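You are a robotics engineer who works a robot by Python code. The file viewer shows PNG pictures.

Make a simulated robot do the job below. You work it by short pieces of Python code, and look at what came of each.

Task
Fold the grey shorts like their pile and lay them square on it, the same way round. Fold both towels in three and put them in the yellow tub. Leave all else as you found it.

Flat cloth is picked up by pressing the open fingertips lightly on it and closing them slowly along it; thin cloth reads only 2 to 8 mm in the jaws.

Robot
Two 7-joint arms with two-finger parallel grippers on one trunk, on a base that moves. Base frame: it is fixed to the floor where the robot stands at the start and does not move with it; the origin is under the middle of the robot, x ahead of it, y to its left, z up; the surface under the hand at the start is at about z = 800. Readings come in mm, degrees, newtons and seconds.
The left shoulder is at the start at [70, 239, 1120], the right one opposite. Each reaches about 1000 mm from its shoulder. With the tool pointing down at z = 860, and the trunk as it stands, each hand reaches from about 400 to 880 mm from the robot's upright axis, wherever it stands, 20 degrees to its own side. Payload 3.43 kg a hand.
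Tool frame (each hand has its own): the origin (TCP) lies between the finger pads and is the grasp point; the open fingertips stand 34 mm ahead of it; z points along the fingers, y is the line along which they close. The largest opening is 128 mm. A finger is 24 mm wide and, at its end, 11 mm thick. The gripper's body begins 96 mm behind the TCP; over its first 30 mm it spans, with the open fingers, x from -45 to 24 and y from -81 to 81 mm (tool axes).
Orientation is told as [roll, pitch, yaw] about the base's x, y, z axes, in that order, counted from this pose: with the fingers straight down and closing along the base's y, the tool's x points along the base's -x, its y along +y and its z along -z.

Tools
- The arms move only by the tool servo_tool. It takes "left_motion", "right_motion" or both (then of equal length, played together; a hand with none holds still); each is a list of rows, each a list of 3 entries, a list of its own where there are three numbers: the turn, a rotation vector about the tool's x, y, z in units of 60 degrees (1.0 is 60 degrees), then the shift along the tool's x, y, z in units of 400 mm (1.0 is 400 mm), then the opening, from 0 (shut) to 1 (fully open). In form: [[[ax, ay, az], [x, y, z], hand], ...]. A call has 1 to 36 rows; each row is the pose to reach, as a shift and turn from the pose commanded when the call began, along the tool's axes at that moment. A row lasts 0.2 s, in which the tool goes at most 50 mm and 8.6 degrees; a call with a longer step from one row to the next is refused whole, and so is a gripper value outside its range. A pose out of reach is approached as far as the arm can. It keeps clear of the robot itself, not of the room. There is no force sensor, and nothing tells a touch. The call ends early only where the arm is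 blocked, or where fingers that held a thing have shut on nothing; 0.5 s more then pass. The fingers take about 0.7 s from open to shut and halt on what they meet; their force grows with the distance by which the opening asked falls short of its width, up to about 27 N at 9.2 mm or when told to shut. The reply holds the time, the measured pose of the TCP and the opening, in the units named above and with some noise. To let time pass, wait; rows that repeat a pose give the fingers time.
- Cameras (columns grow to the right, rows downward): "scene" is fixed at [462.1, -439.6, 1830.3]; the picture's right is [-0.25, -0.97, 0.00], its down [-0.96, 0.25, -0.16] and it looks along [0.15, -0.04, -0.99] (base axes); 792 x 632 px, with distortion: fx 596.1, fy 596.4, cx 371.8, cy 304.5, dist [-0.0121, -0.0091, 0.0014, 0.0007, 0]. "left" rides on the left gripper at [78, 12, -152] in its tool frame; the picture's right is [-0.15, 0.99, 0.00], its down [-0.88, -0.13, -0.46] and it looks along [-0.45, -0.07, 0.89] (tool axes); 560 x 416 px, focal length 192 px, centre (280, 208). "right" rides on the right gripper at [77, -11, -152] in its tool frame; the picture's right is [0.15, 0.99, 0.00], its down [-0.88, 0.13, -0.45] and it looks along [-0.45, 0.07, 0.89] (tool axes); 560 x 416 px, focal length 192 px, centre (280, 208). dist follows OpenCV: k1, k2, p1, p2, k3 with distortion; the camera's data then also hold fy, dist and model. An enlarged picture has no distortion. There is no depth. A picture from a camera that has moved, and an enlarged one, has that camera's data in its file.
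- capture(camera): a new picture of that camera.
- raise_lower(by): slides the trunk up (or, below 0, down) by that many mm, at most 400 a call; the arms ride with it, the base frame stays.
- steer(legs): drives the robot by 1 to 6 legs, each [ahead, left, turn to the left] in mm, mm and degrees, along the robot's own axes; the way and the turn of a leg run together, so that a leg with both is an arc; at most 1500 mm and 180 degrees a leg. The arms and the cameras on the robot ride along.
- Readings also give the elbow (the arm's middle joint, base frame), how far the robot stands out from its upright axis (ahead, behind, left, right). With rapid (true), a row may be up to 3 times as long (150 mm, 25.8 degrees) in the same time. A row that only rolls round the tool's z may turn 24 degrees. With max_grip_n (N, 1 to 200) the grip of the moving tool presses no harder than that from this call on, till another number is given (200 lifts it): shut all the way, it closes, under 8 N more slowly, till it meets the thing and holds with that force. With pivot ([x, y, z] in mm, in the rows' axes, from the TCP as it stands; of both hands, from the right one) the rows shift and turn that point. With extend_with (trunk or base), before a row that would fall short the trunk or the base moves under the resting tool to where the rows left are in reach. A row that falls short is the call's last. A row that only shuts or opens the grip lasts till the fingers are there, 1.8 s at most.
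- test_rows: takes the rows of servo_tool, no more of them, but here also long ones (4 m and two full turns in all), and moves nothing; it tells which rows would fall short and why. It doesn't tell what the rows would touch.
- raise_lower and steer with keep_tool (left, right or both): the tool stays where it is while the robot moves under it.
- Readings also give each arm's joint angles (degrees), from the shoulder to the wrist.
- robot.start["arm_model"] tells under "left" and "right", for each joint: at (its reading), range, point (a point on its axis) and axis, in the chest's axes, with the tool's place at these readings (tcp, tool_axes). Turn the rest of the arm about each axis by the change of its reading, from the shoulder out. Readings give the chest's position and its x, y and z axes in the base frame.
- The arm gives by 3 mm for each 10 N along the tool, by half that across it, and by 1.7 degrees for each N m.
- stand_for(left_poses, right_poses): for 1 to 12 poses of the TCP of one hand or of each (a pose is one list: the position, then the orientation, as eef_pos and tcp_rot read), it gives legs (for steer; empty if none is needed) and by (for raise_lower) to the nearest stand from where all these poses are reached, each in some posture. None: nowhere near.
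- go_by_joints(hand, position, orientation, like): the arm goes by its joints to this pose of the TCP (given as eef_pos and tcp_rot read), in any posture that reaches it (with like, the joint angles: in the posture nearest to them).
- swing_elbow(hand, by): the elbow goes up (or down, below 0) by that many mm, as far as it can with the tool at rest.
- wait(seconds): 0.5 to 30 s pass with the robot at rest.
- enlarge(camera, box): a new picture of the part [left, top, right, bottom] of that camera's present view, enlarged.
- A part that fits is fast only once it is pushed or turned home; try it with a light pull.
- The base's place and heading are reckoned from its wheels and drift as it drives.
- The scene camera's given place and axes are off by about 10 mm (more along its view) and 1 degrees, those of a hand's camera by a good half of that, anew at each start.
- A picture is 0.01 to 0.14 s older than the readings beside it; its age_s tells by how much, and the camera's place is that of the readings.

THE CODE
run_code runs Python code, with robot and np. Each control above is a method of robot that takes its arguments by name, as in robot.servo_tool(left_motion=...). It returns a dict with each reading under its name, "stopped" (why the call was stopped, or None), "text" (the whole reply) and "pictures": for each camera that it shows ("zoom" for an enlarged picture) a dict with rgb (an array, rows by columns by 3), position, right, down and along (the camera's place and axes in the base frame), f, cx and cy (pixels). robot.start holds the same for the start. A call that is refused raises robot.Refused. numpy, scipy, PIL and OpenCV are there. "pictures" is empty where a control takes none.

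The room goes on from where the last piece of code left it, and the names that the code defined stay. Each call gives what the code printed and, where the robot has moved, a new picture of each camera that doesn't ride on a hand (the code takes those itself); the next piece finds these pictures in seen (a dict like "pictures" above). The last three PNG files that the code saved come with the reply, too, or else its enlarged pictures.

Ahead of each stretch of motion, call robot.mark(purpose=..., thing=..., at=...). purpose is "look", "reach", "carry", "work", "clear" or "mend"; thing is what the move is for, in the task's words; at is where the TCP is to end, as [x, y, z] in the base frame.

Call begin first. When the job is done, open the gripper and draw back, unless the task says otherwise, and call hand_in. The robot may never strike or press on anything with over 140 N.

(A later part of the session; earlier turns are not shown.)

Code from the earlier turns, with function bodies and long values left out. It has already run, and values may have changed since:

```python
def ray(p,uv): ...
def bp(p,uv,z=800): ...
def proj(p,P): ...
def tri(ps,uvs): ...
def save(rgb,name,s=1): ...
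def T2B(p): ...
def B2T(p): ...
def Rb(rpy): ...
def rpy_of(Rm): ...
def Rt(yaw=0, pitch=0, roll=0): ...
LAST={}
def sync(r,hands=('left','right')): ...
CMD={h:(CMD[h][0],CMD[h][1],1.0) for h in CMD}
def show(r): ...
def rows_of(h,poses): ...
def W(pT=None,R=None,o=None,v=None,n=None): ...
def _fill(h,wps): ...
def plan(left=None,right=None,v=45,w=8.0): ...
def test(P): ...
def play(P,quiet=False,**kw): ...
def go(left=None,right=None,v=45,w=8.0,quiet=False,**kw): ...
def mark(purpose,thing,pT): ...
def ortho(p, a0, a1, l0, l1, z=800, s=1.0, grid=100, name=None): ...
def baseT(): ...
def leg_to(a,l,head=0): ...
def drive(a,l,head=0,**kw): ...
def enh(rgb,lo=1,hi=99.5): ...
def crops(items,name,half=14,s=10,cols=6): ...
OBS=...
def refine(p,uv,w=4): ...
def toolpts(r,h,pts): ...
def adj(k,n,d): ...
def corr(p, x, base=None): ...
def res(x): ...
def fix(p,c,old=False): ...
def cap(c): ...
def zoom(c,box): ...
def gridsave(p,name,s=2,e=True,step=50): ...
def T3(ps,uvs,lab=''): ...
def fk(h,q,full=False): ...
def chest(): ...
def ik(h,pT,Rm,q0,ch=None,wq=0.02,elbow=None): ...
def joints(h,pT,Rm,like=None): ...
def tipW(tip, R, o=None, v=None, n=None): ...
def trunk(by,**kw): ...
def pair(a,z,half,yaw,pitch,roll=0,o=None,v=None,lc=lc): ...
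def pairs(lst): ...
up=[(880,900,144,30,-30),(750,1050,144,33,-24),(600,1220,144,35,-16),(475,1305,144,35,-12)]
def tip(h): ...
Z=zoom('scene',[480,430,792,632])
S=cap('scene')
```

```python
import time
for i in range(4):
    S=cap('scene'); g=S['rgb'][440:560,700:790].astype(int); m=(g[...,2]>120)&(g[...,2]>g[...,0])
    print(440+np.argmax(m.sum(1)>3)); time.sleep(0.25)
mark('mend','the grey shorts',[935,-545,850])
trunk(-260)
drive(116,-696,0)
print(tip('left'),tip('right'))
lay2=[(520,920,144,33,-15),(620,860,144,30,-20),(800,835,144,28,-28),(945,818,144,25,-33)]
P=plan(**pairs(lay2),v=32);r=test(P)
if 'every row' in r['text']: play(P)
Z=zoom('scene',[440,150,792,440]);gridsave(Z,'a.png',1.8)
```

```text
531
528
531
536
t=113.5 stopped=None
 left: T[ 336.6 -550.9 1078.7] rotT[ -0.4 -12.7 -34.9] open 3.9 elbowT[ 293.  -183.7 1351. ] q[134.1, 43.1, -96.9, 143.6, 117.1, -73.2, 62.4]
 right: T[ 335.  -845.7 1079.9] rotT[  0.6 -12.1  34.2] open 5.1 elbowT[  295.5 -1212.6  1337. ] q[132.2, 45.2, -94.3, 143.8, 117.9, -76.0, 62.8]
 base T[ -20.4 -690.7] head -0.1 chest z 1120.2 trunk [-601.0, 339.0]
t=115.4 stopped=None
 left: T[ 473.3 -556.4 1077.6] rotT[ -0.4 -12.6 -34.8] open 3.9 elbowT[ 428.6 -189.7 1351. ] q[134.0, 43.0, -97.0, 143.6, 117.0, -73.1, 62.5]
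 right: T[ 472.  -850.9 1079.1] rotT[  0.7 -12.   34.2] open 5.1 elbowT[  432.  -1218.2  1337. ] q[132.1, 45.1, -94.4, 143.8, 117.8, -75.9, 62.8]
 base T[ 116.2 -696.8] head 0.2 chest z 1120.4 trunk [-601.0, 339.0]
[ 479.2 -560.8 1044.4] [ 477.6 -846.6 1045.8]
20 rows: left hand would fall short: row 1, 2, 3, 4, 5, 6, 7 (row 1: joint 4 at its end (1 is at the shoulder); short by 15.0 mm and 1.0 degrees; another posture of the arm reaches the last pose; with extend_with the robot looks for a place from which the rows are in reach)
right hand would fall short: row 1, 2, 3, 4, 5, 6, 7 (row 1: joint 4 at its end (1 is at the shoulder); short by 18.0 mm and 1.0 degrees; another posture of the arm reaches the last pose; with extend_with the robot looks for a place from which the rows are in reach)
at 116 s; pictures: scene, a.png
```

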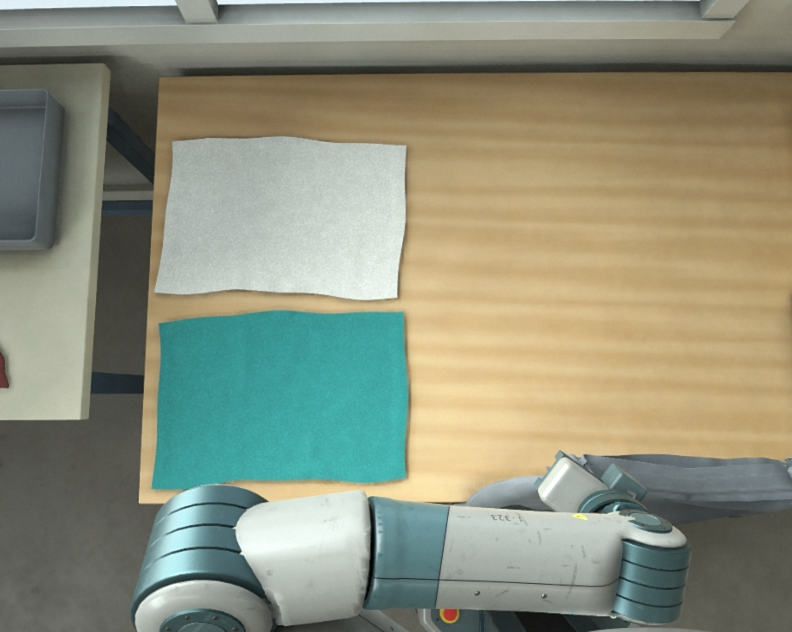

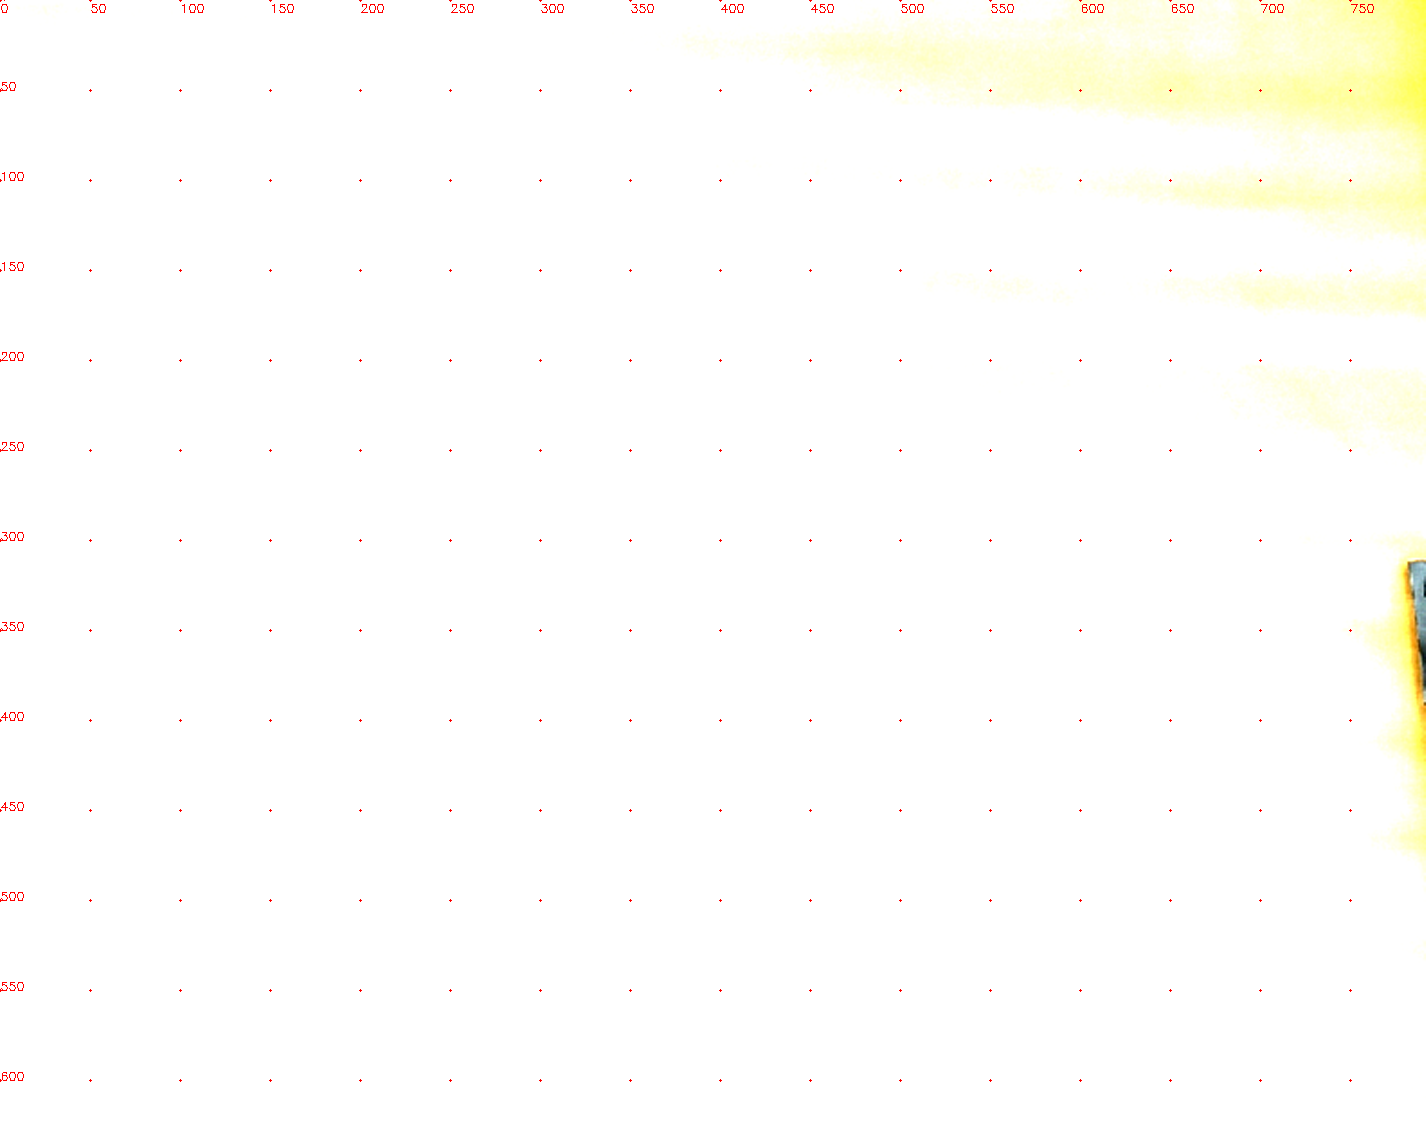

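```python
lay2=[(520,1000,144,34,-8),(570,900,144,32,-8),(660,850,144,30,-18),(800,833,144,28,-28),(945,818,144,25,-33)]
P=plan(**pairs(lay2),v=32);r=test(P)
if 'every row' in r['text']:
    play(P)
    Z=zoom('scene',[440,150,792,440]);gridsave(Z,'a.png',1.8)
```

```text
20 rows: every row is in reach
t=124.1 stopped=None
 left: T[ 927.3 -545.6  847.4] rotT[  0.1 -33.  -25.1] open 3.9 elbowT[ 570.5 -269.3 1146. ] q[96.0, 30.1, -111.6, 81.7, 78.9, -43.3, 34.6]
 right: T[ 927.5 -848.7  847.3] rotT[ -0.1 -32.9  25.1] open 5.1 elbowT[  571.5 -1129.3  1140. ] q[95.0, 30.7, -109.7, 81.9, 77.8, -44.7, 34.7]
 base T[ 116.1 -696.7] head 0.2 chest z 1116.8 trunk [-601.0, 339.0]
at 124 s; pictures: scene, a.png
```

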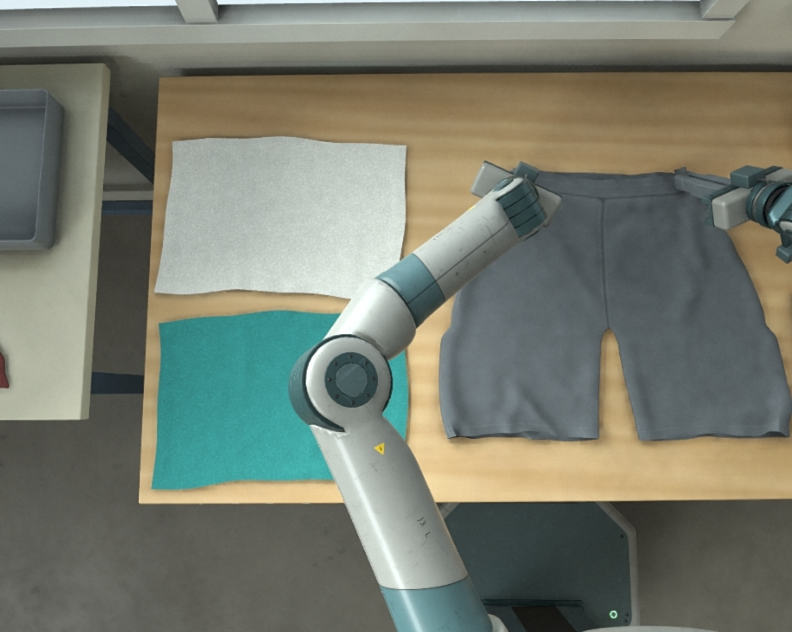

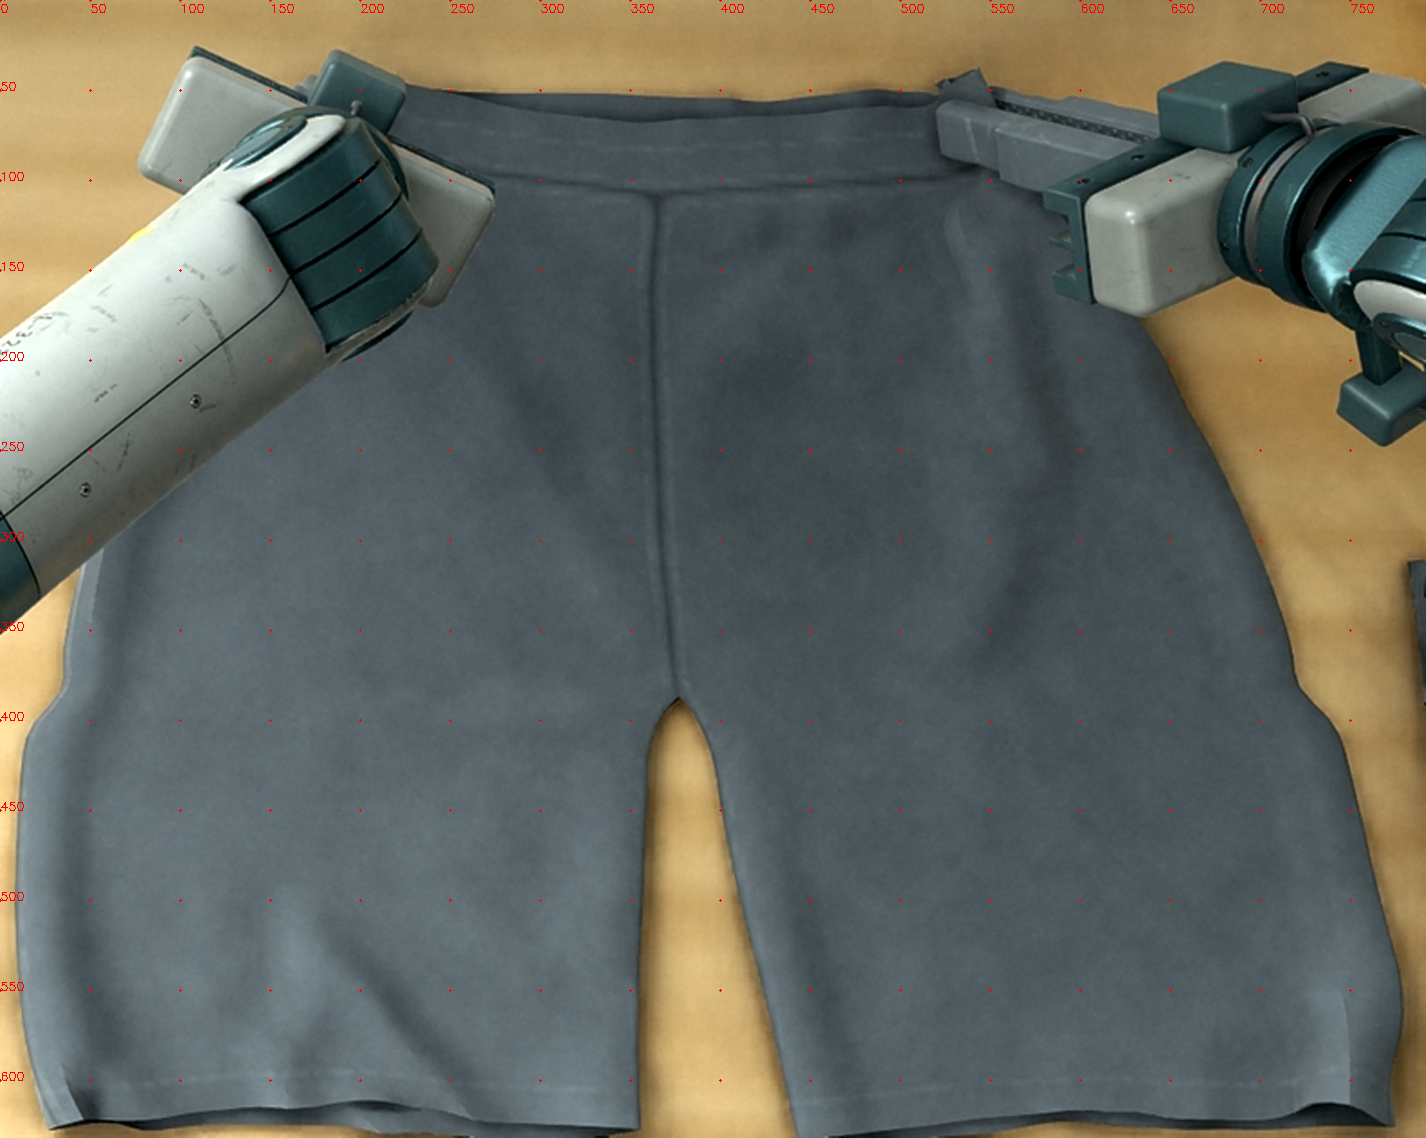

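```python
Sflat=zoom('scene',[420,140,792,460])
o=ortho(Sflat,450,1020,-1060,-380,z=806,s=2,grid=50,name='a.png')
for Rg,nm in((Rt(0,0,0),'vert'),(Rt(0,0,15),'roll15'),(Rt(0,10,0),'back10')):
    print(nm);test(plan(right=[tipW([920,-870,900],Rt(20,-25),o=.5),tipW([620,-650,930],Rt(10,-5)),tipW([525,-455,880],Rg),tipW([525,-450,803],Rg)]))
```

```text
vert
19 rows: every row is in reach
roll15
19 rows: every row is in reach
back10
19 rows: every row is in reach
at 124 s; pictures: scene, a.png
```

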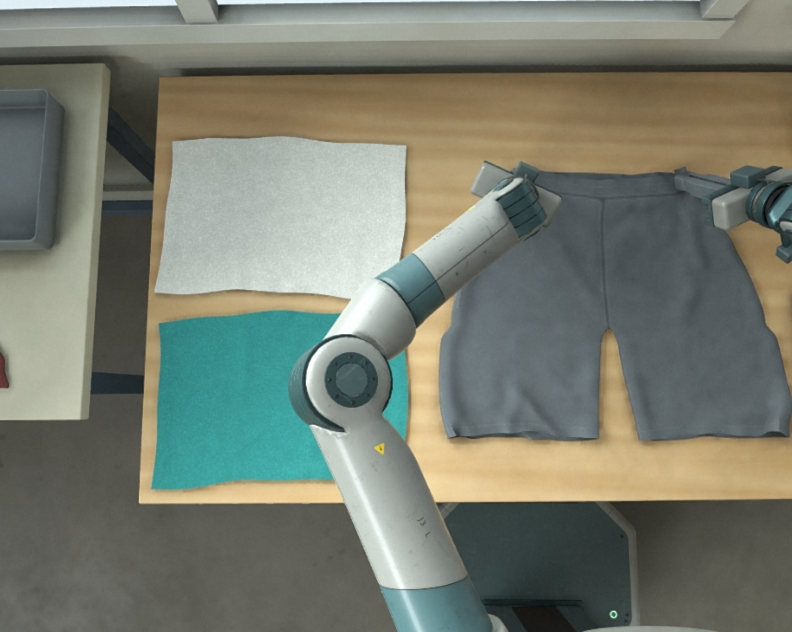

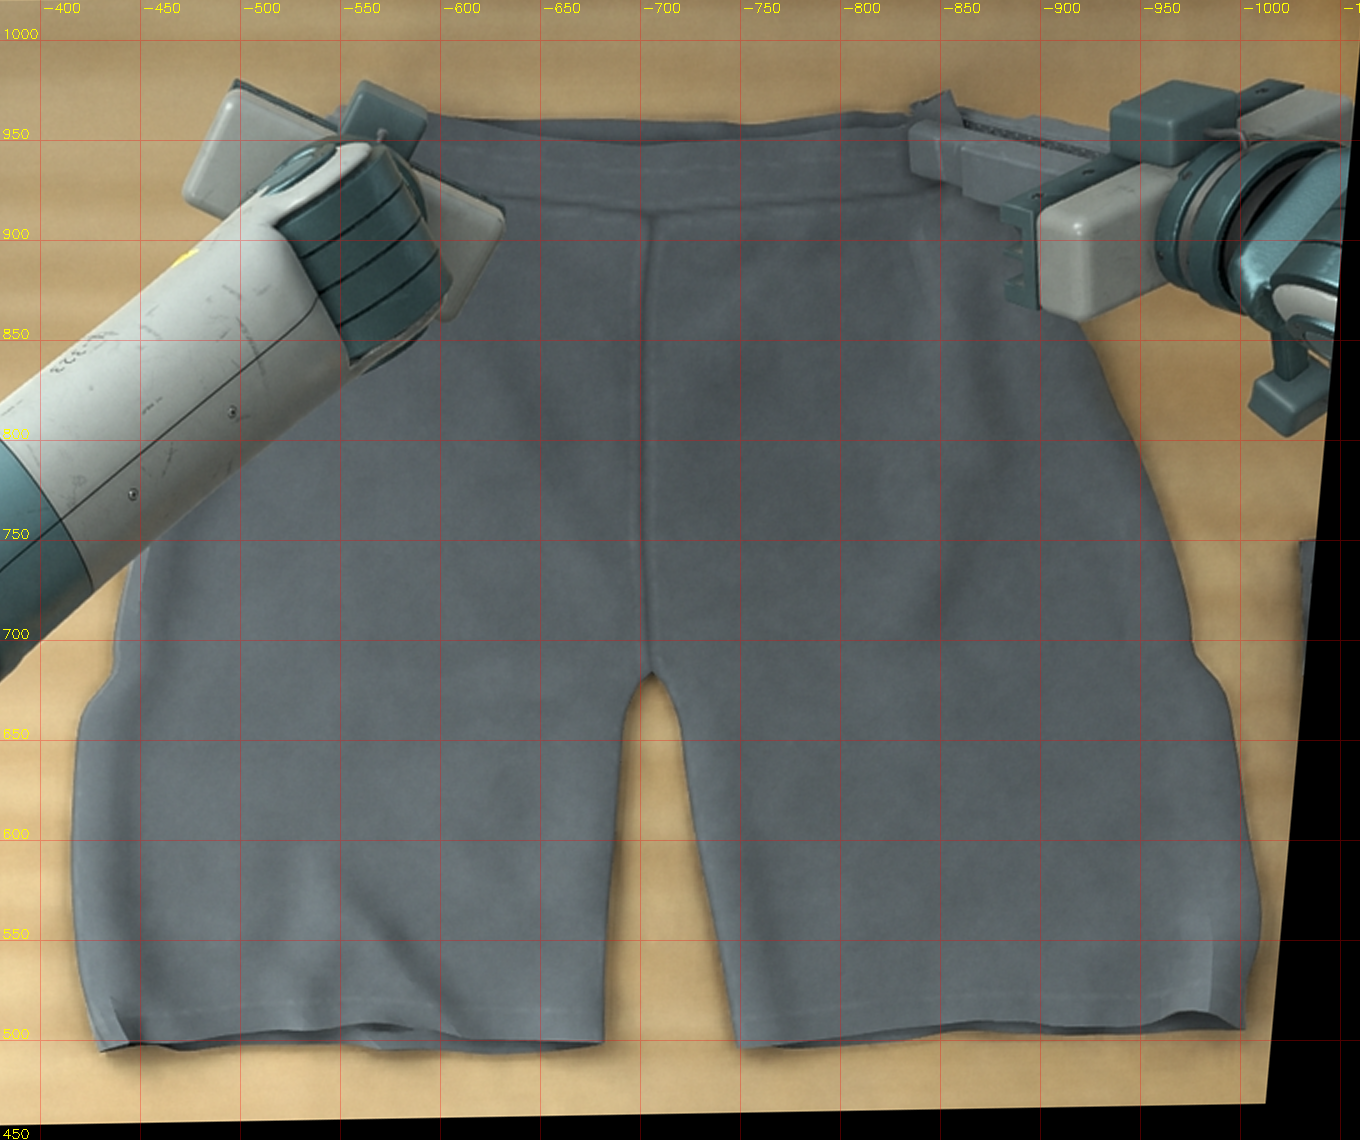

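```python
mark('clear','the grey shorts',[900,-880,930])
go(right=[tipW([945,-846,814],Rt(18,-30),o=0.15),tipW([943,-856,815],Rt(14,-28),o=0.45,n=2)],quiet=True)
mark('reach','the grey shorts',[522,-445,900])
P=plan(right=[tipW([915,-870,890],Rt(14,-25)),tipW([660,-640,910],Rt(6,-8)),tipW([522,-445,865],Rt(0),o=0.42)],v=48)
play(P)
Zr=zoom('right',[190,100,390,260]);gridsave(Zr,'a.png',2)
Z=zoom('scene',[560,140,792,340]);gridsave(Z,'b.png',1.5)
```

```text
t=129.7 stopped=None
 left: T[ 927.3 -544.2  847.3] rotT[  0.1 -33.  -25.1] open 3.9 elbowT[ 570.7 -270.3 1147. ] q[95.8, 30.0, -111.7, 81.5, 78.7, -43.2, 34.7]
 right: T[ 521.1 -445.1  899. ] rotT[ 0.1 -0.1 -0.1] open 54.2 elbowT[ 571.7 -771.3 1217. ] q[105.0, -18.4, -100.8, 90.1, 104.3, -74.8, 105.6]
 base T[ 116.1 -696.7] head 0.2 chest z 1120.2 trunk [-601.0, 339.0]
at 130 s; pictures: scene, a.png, b.png
```

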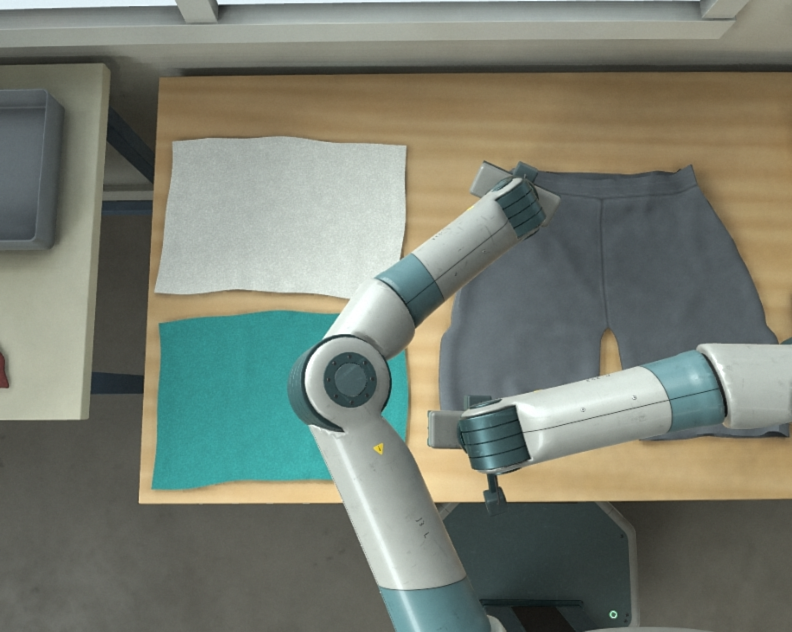

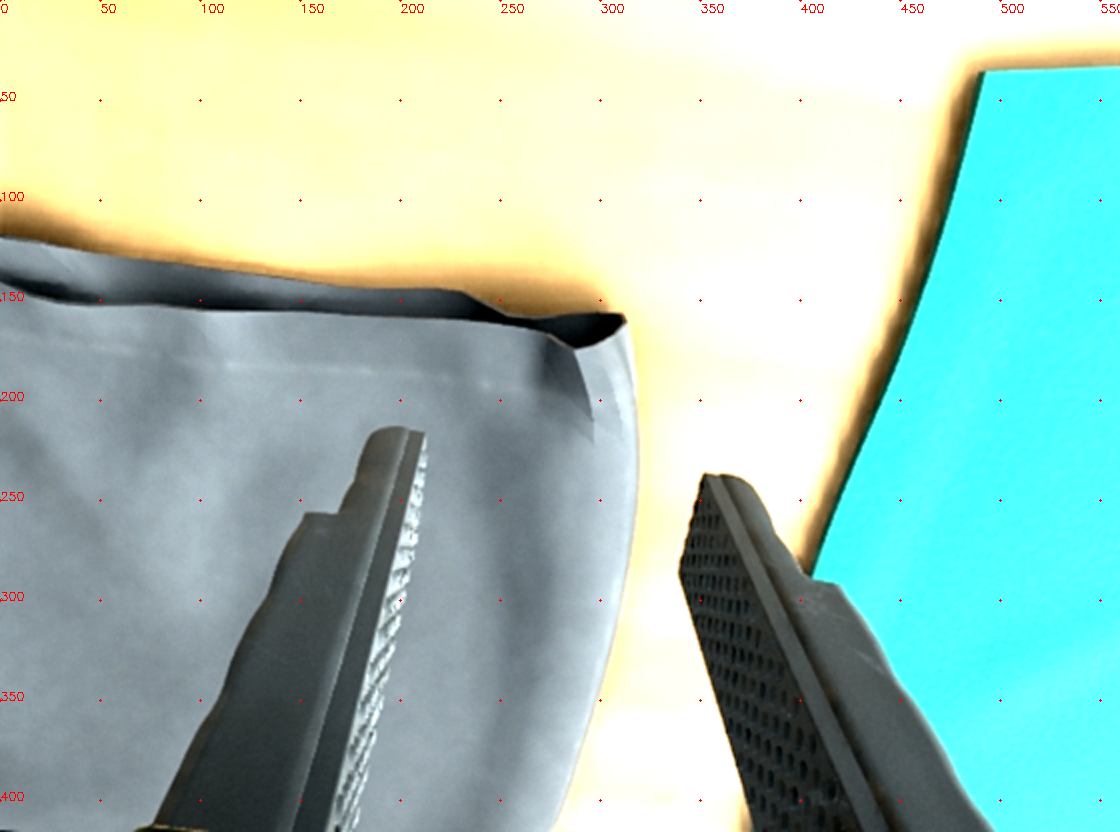

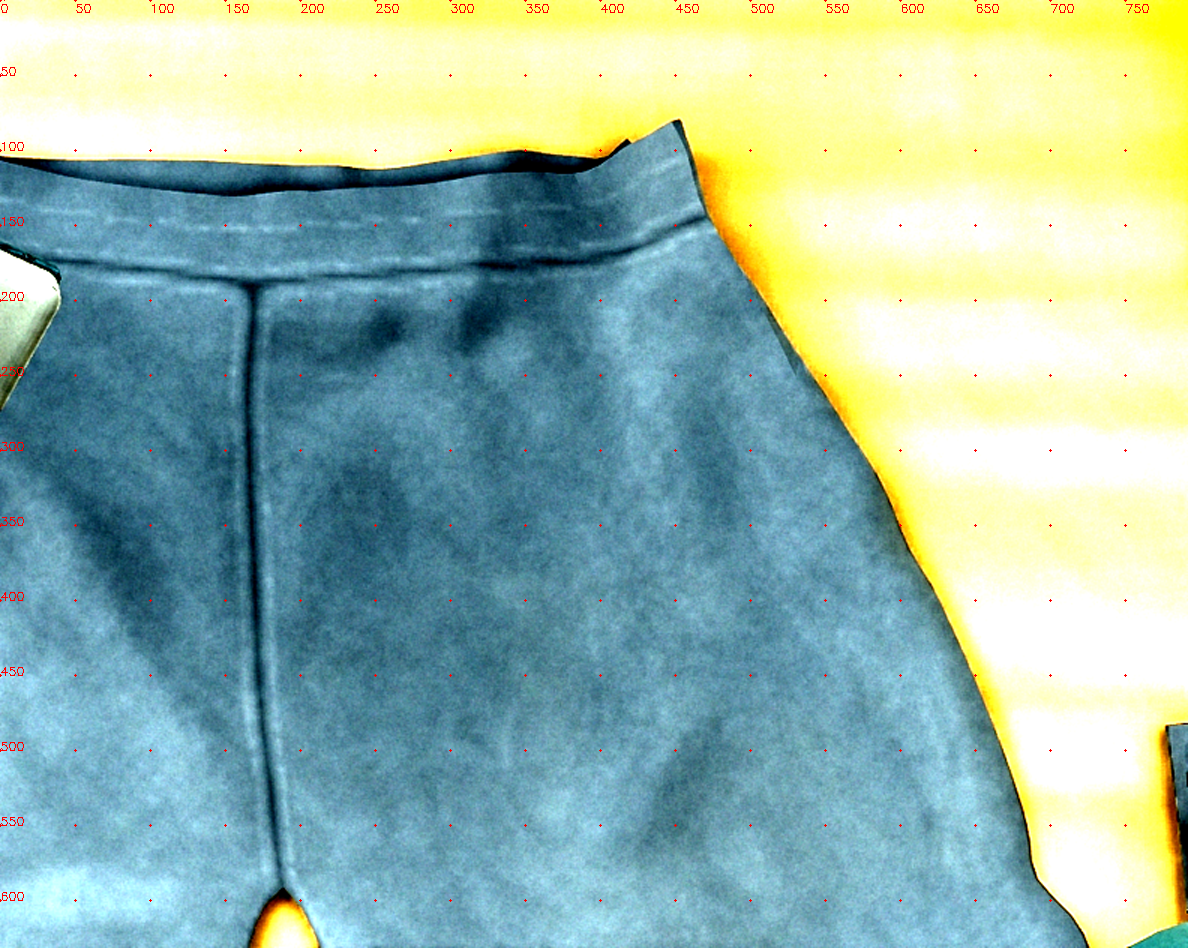

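```python
print('waist R',B2T(bp(Z,[(454,80),(470,143),(168,190),(189,592)],812)))
print('hem corner',B2T(bp(Zr,[(313,157),(319,240),(300,360)],812)),'teal',B2T(bp(Zr,(492,36),803)))
S=cap('scene');print('teal scene',B2T(bp(S,np.array(OBS['S0']['tNR'])+.5,803)))
uvS=proj(Sflat,T2B([495,-430,806]))[0];T3([Sflat,Zr],[uvS,(313,157)],'hem')
print(tip('left'))
```

```text
waist R [[ 976.8 -864.4  812. ]
 [ 939.8 -871.1  812. ]
 [ 909.9 -700.8  812. ]
 [ 683.7 -703.   812. ]]
hem corner [[ 492.5 -431.2  812. ]
 [ 533.7 -419.9  812. ]
 [ 608.8 -415.9  812. ]] teal [[ 430.4 -361.8  803. ]]
teal scene [[ 429.1 -361.9  803. ]]
hem [ 494.6 -430.2  802.8] [array([-0.3,  0.2]), array([-0.5,  0.4])]
[ 945. -553.  818.]
at 130 s; pictures: none, as the robot has not moved
```

```python
mark('reach','the grey shorts',[520,-442,836])
go(right=[tipW([520,-442,802],Rt(0),v=25)],quiet=True);print(B2T(LAST['right_eef_pos']))
go(right=[W(o=0.0,n=3)],quiet=True);print(LAST['right_opening'])
mark('work','the grey shorts',[522,-625,1054])
P=plan(left=[tipW([945,-562,850],Rt(-22,-33)),tipW([945,-595,892],Rt(-14,-33)),tipW([945,-640,922],Rt(-6,-33,4))],
       right=[tipW([520,-470,880],Rt(0)),tipW([521,-535,960],Rt(0)),tipW([522,-625,1020],Rt(0,0,8))],v=35)
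r=test(P)
if 'every row' in r['text'] and LAST['right_opening']>1.5: play(P)
save(enh(cap('left')['rgb']),'a.png',2);save(enh(cap('right')['rgb']),'b.png',2)
```

```text
[ 519.2 -442.3  837.4]
3.9
10 rows: every row is in reach
t=135.9 stopped=None
 left: T[ 925.2 -640.7  951.3] rotT[  4.  -32.9  -6. ] open 3.9 elbowT[ 595.5 -376.4 1219. ] q[105.1, 15.0, -110.8, 79.3, 75.4, -63.1, 66.0]
 right: T[ 521.6 -630.4 1053.7] rotT[ 8.   0.  -0.2] open 3.9 elbowT[ 573.1 -996.9 1301. ] q[114.9, 12.3, -87.5, 117.4, 112.8, -78.1, 105.4]
 base T[ 116.1 -696.7] head 0.2 chest z 1119.9 trunk [-601.0, 339.0]
at 136 s; pictures: scene, a.png, b.png
```

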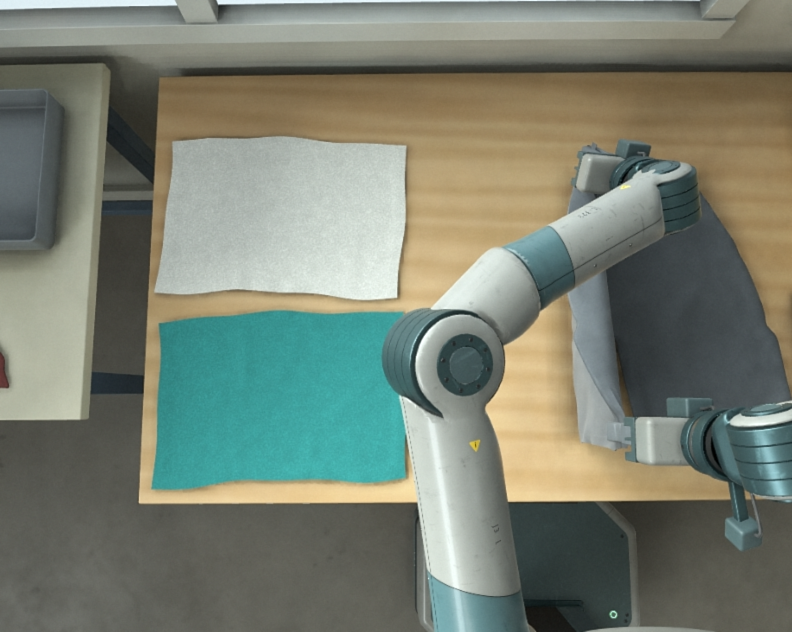

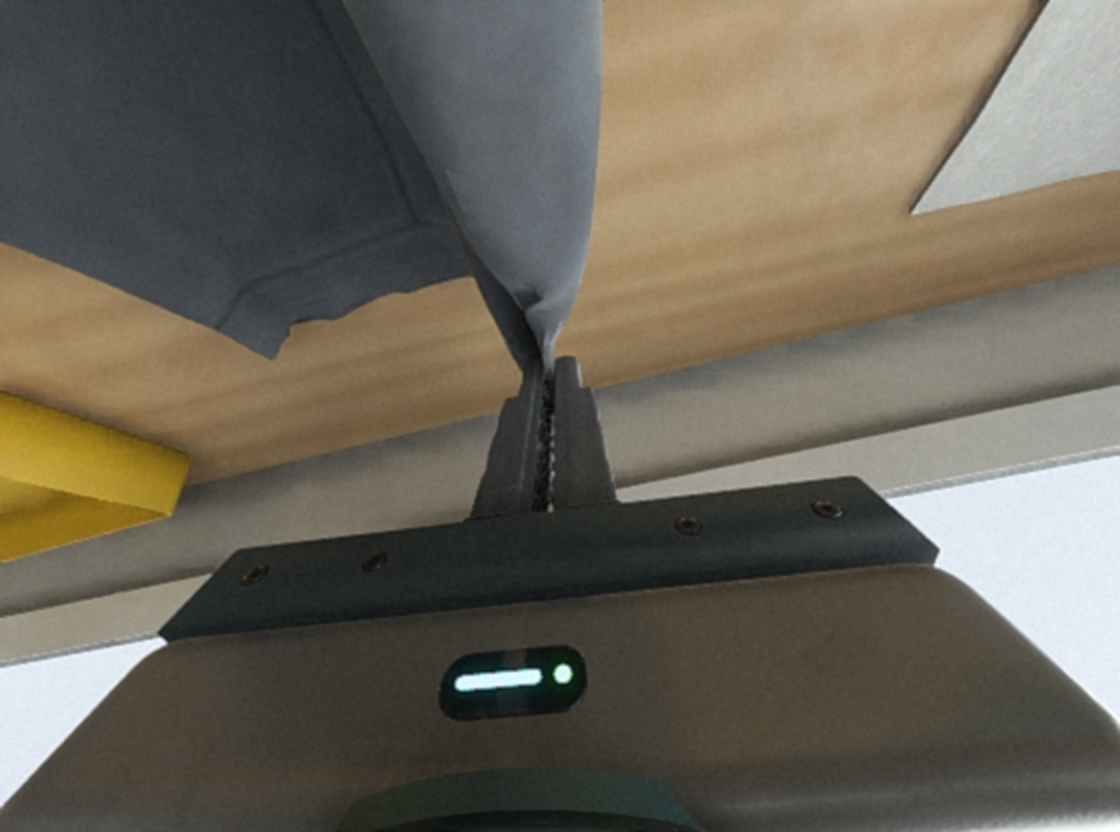

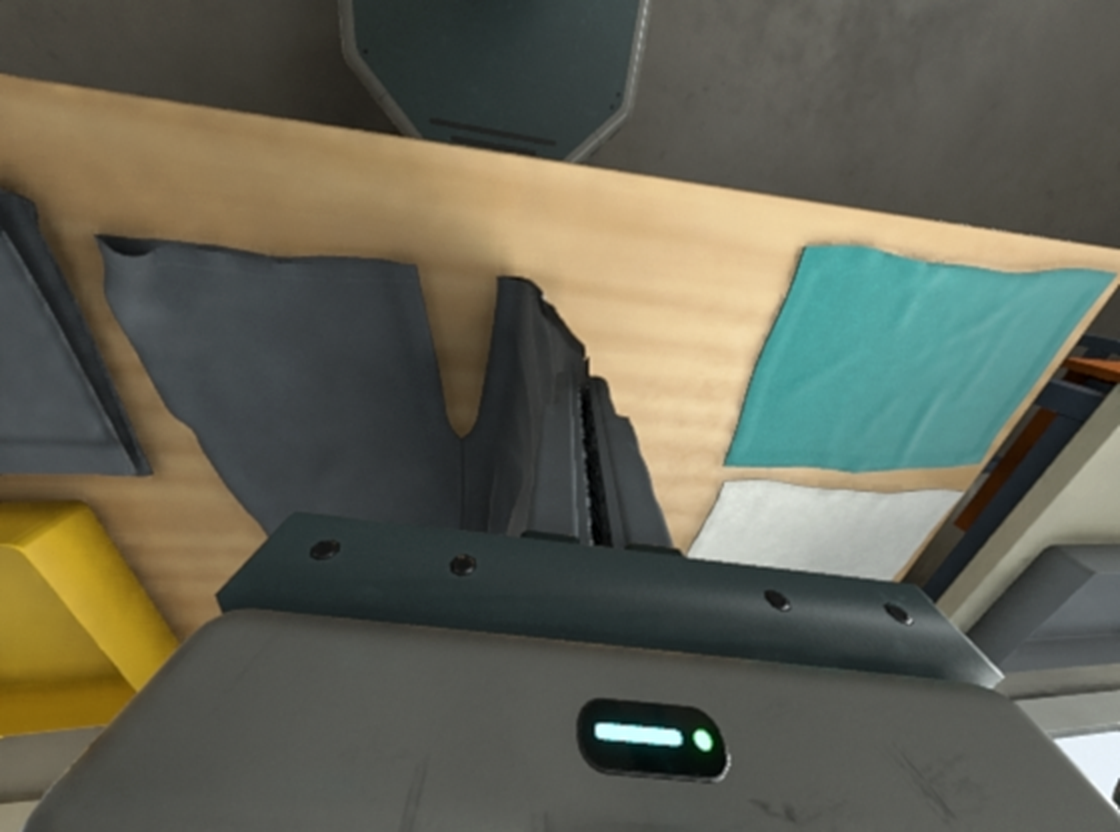

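```python
mark('work','the grey shorts',[522,-750,1054])
drive(116,-812,0)
print(tip('left'),tip('right'))
Zr=zoom('right',[220,120,340,230]);gridsave(Zr,'a.png',2)
Z=zoom('scene',[520,130,792,470]);gridsave(Z,'b.png',1.5)
save(enh(cap('left')['rgb']),'c.png',2)
```

```text
t=137.8 stopped=None
 left: T[ 925.3 -760.7  951.1] rotT[  4.1 -32.9  -6.2] open 3.9 elbowT[ 597.3 -493.6 1219. ] q[105.1, 14.9, -110.8, 79.3, 75.4, -63.1, 66.0]
 right: T[ 521.9 -748.  1053.8] rotT[ 8.1  0.  -0.4] open 3.9 elbowT[  572.7 -1113.5  1301. ] q[114.9, 12.4, -87.5, 117.5, 112.8, -78.1, 105.4]
 base T[ 115.8 -812.5] head -0.1 chest z 1119.9 trunk [-600.0, 340.0]
[ 943.8 -760.2  922.6] [ 522.  -743.2 1020.1]
at 139 s; pictures: scene, a.png, b.png, c.png
```

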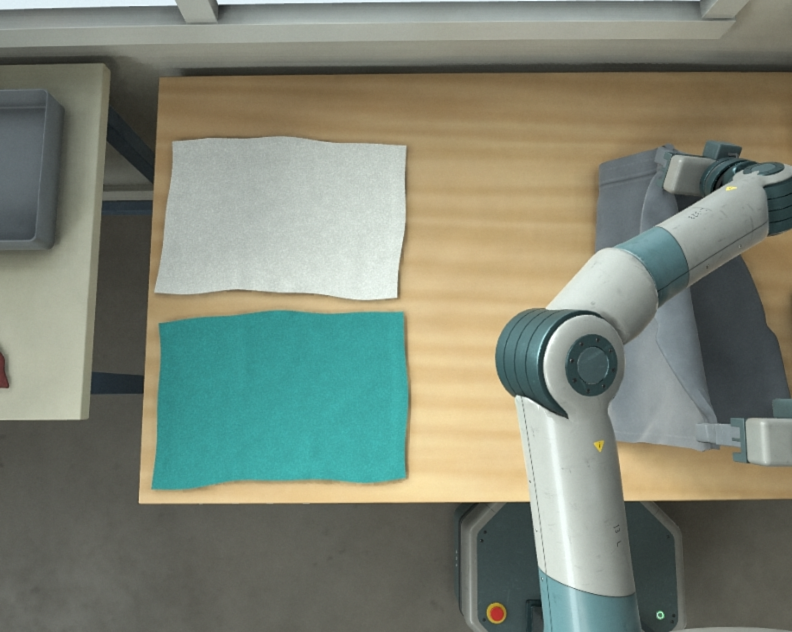

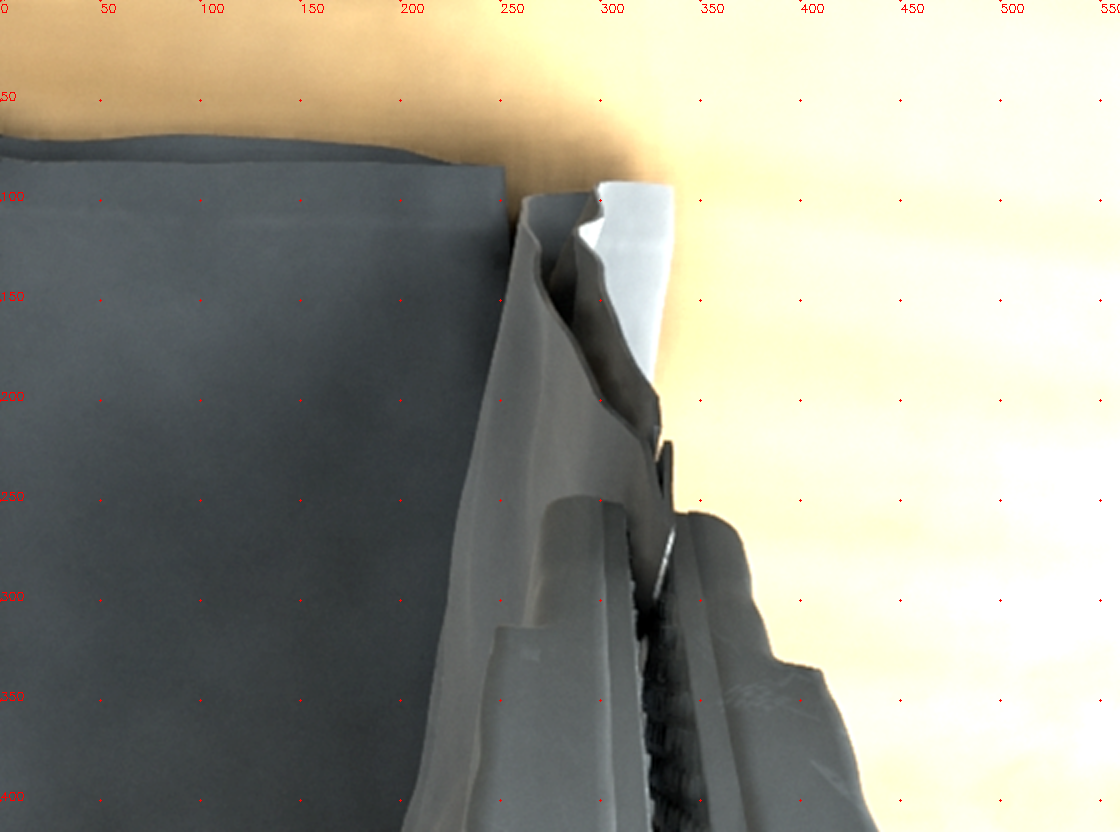

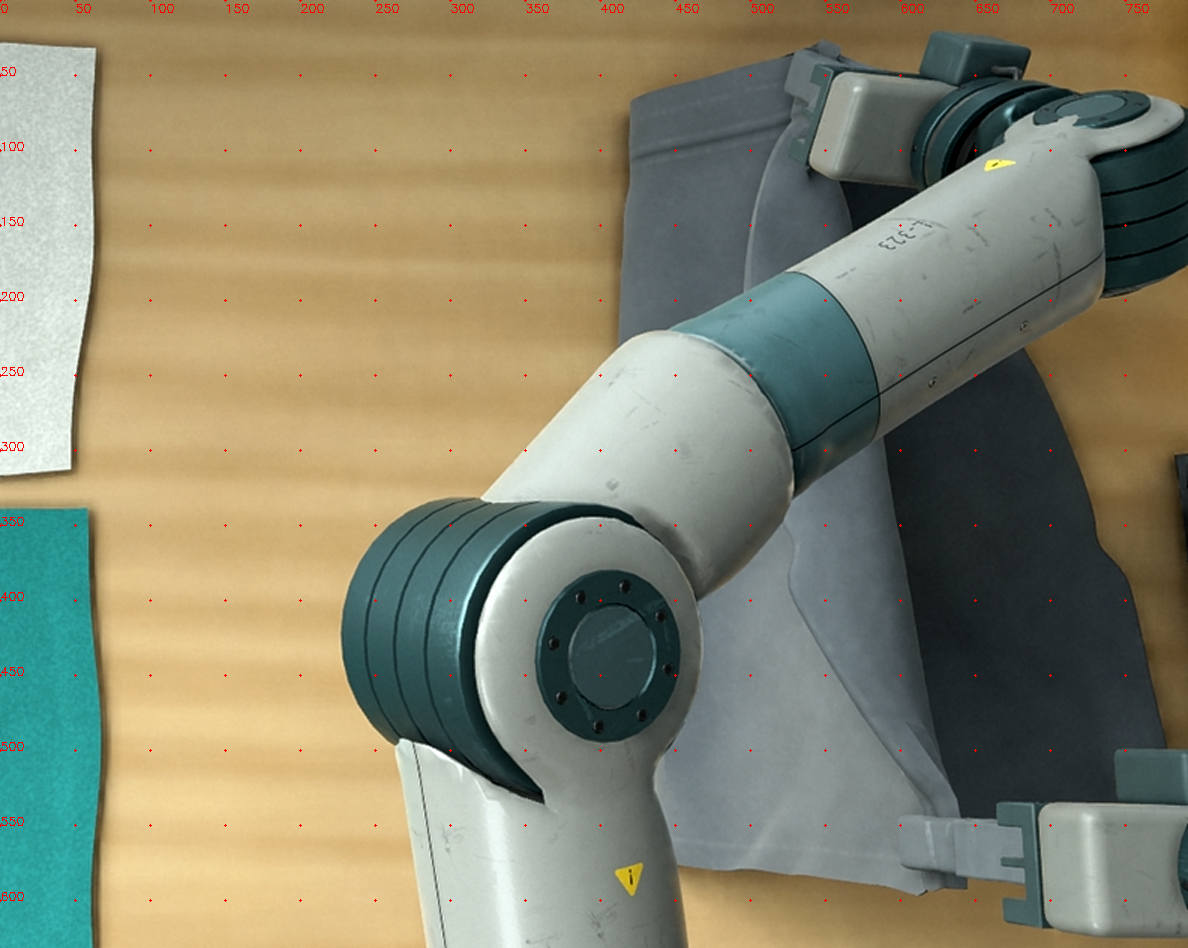

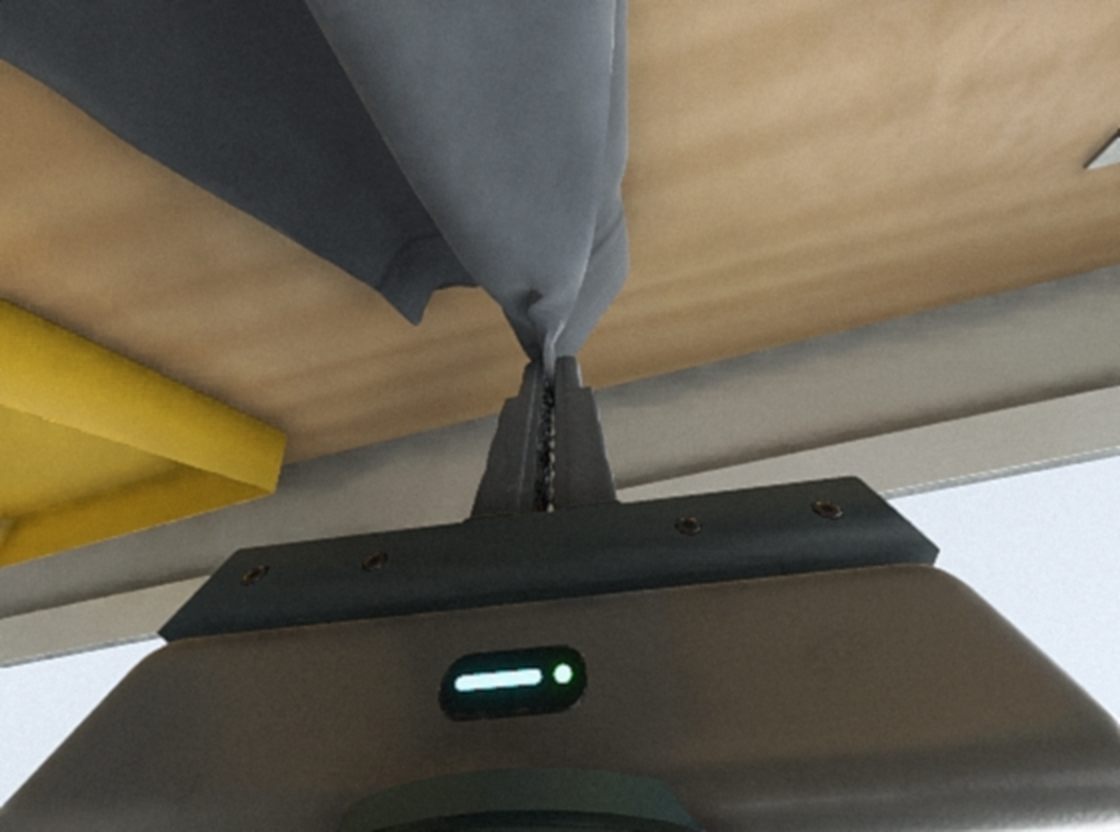

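```python
mark('work','the grey shorts',[528,-1005,850])
P=plan(left=[tipW([945,-795,905],Rt(-3,-32,12)),tipW([947,-828,865],Rt(0,-31,20)),tipW([948,-846,828],Rt(0,-30,27))],
       right=[tipW([524,-835,975],Rt(0,0,22)),tipW([527,-925,895],Rt(0,0,36)),tipW([529,-983,826],Rt(0,0,45))],v=35)
r=test(P)
if 'every row' in r['text']: play(P)
Z=zoom('scene',[520,130,792,470]);gridsave(Z,'b.png',1.5)
save(enh(cap('left')['rgb']),'c.png',2);save(enh(cap('right')['rgb']),'a.png',2)
```

```text
11 rows: every row is in reach
t=142.3 stopped=None
 left: T[ 932.6 -859.3  853.8] rotT[ 27.2 -30.1   0. ] open 3.9 elbowT[ 585.4 -735.9 1111. ] q[91.0, -18.2, -117.9, 34.3, 74.2, -81.6, 65.0]
 right: T[  529.3 -1005.5   850. ] rotT[44.9  0.  -0.2] open 3.5 elbowT[  344.4 -1450.8  1076. ] q[75.1, 72.0, -91.8, 133.7, 102.9, -43.6, 49.4]
 base T[ 115.9 -812.5] head -0.1 chest z 1119.1 trunk [-600.0, 340.0]
at 142 s; pictures: scene, b.png, c.png, a.png
```

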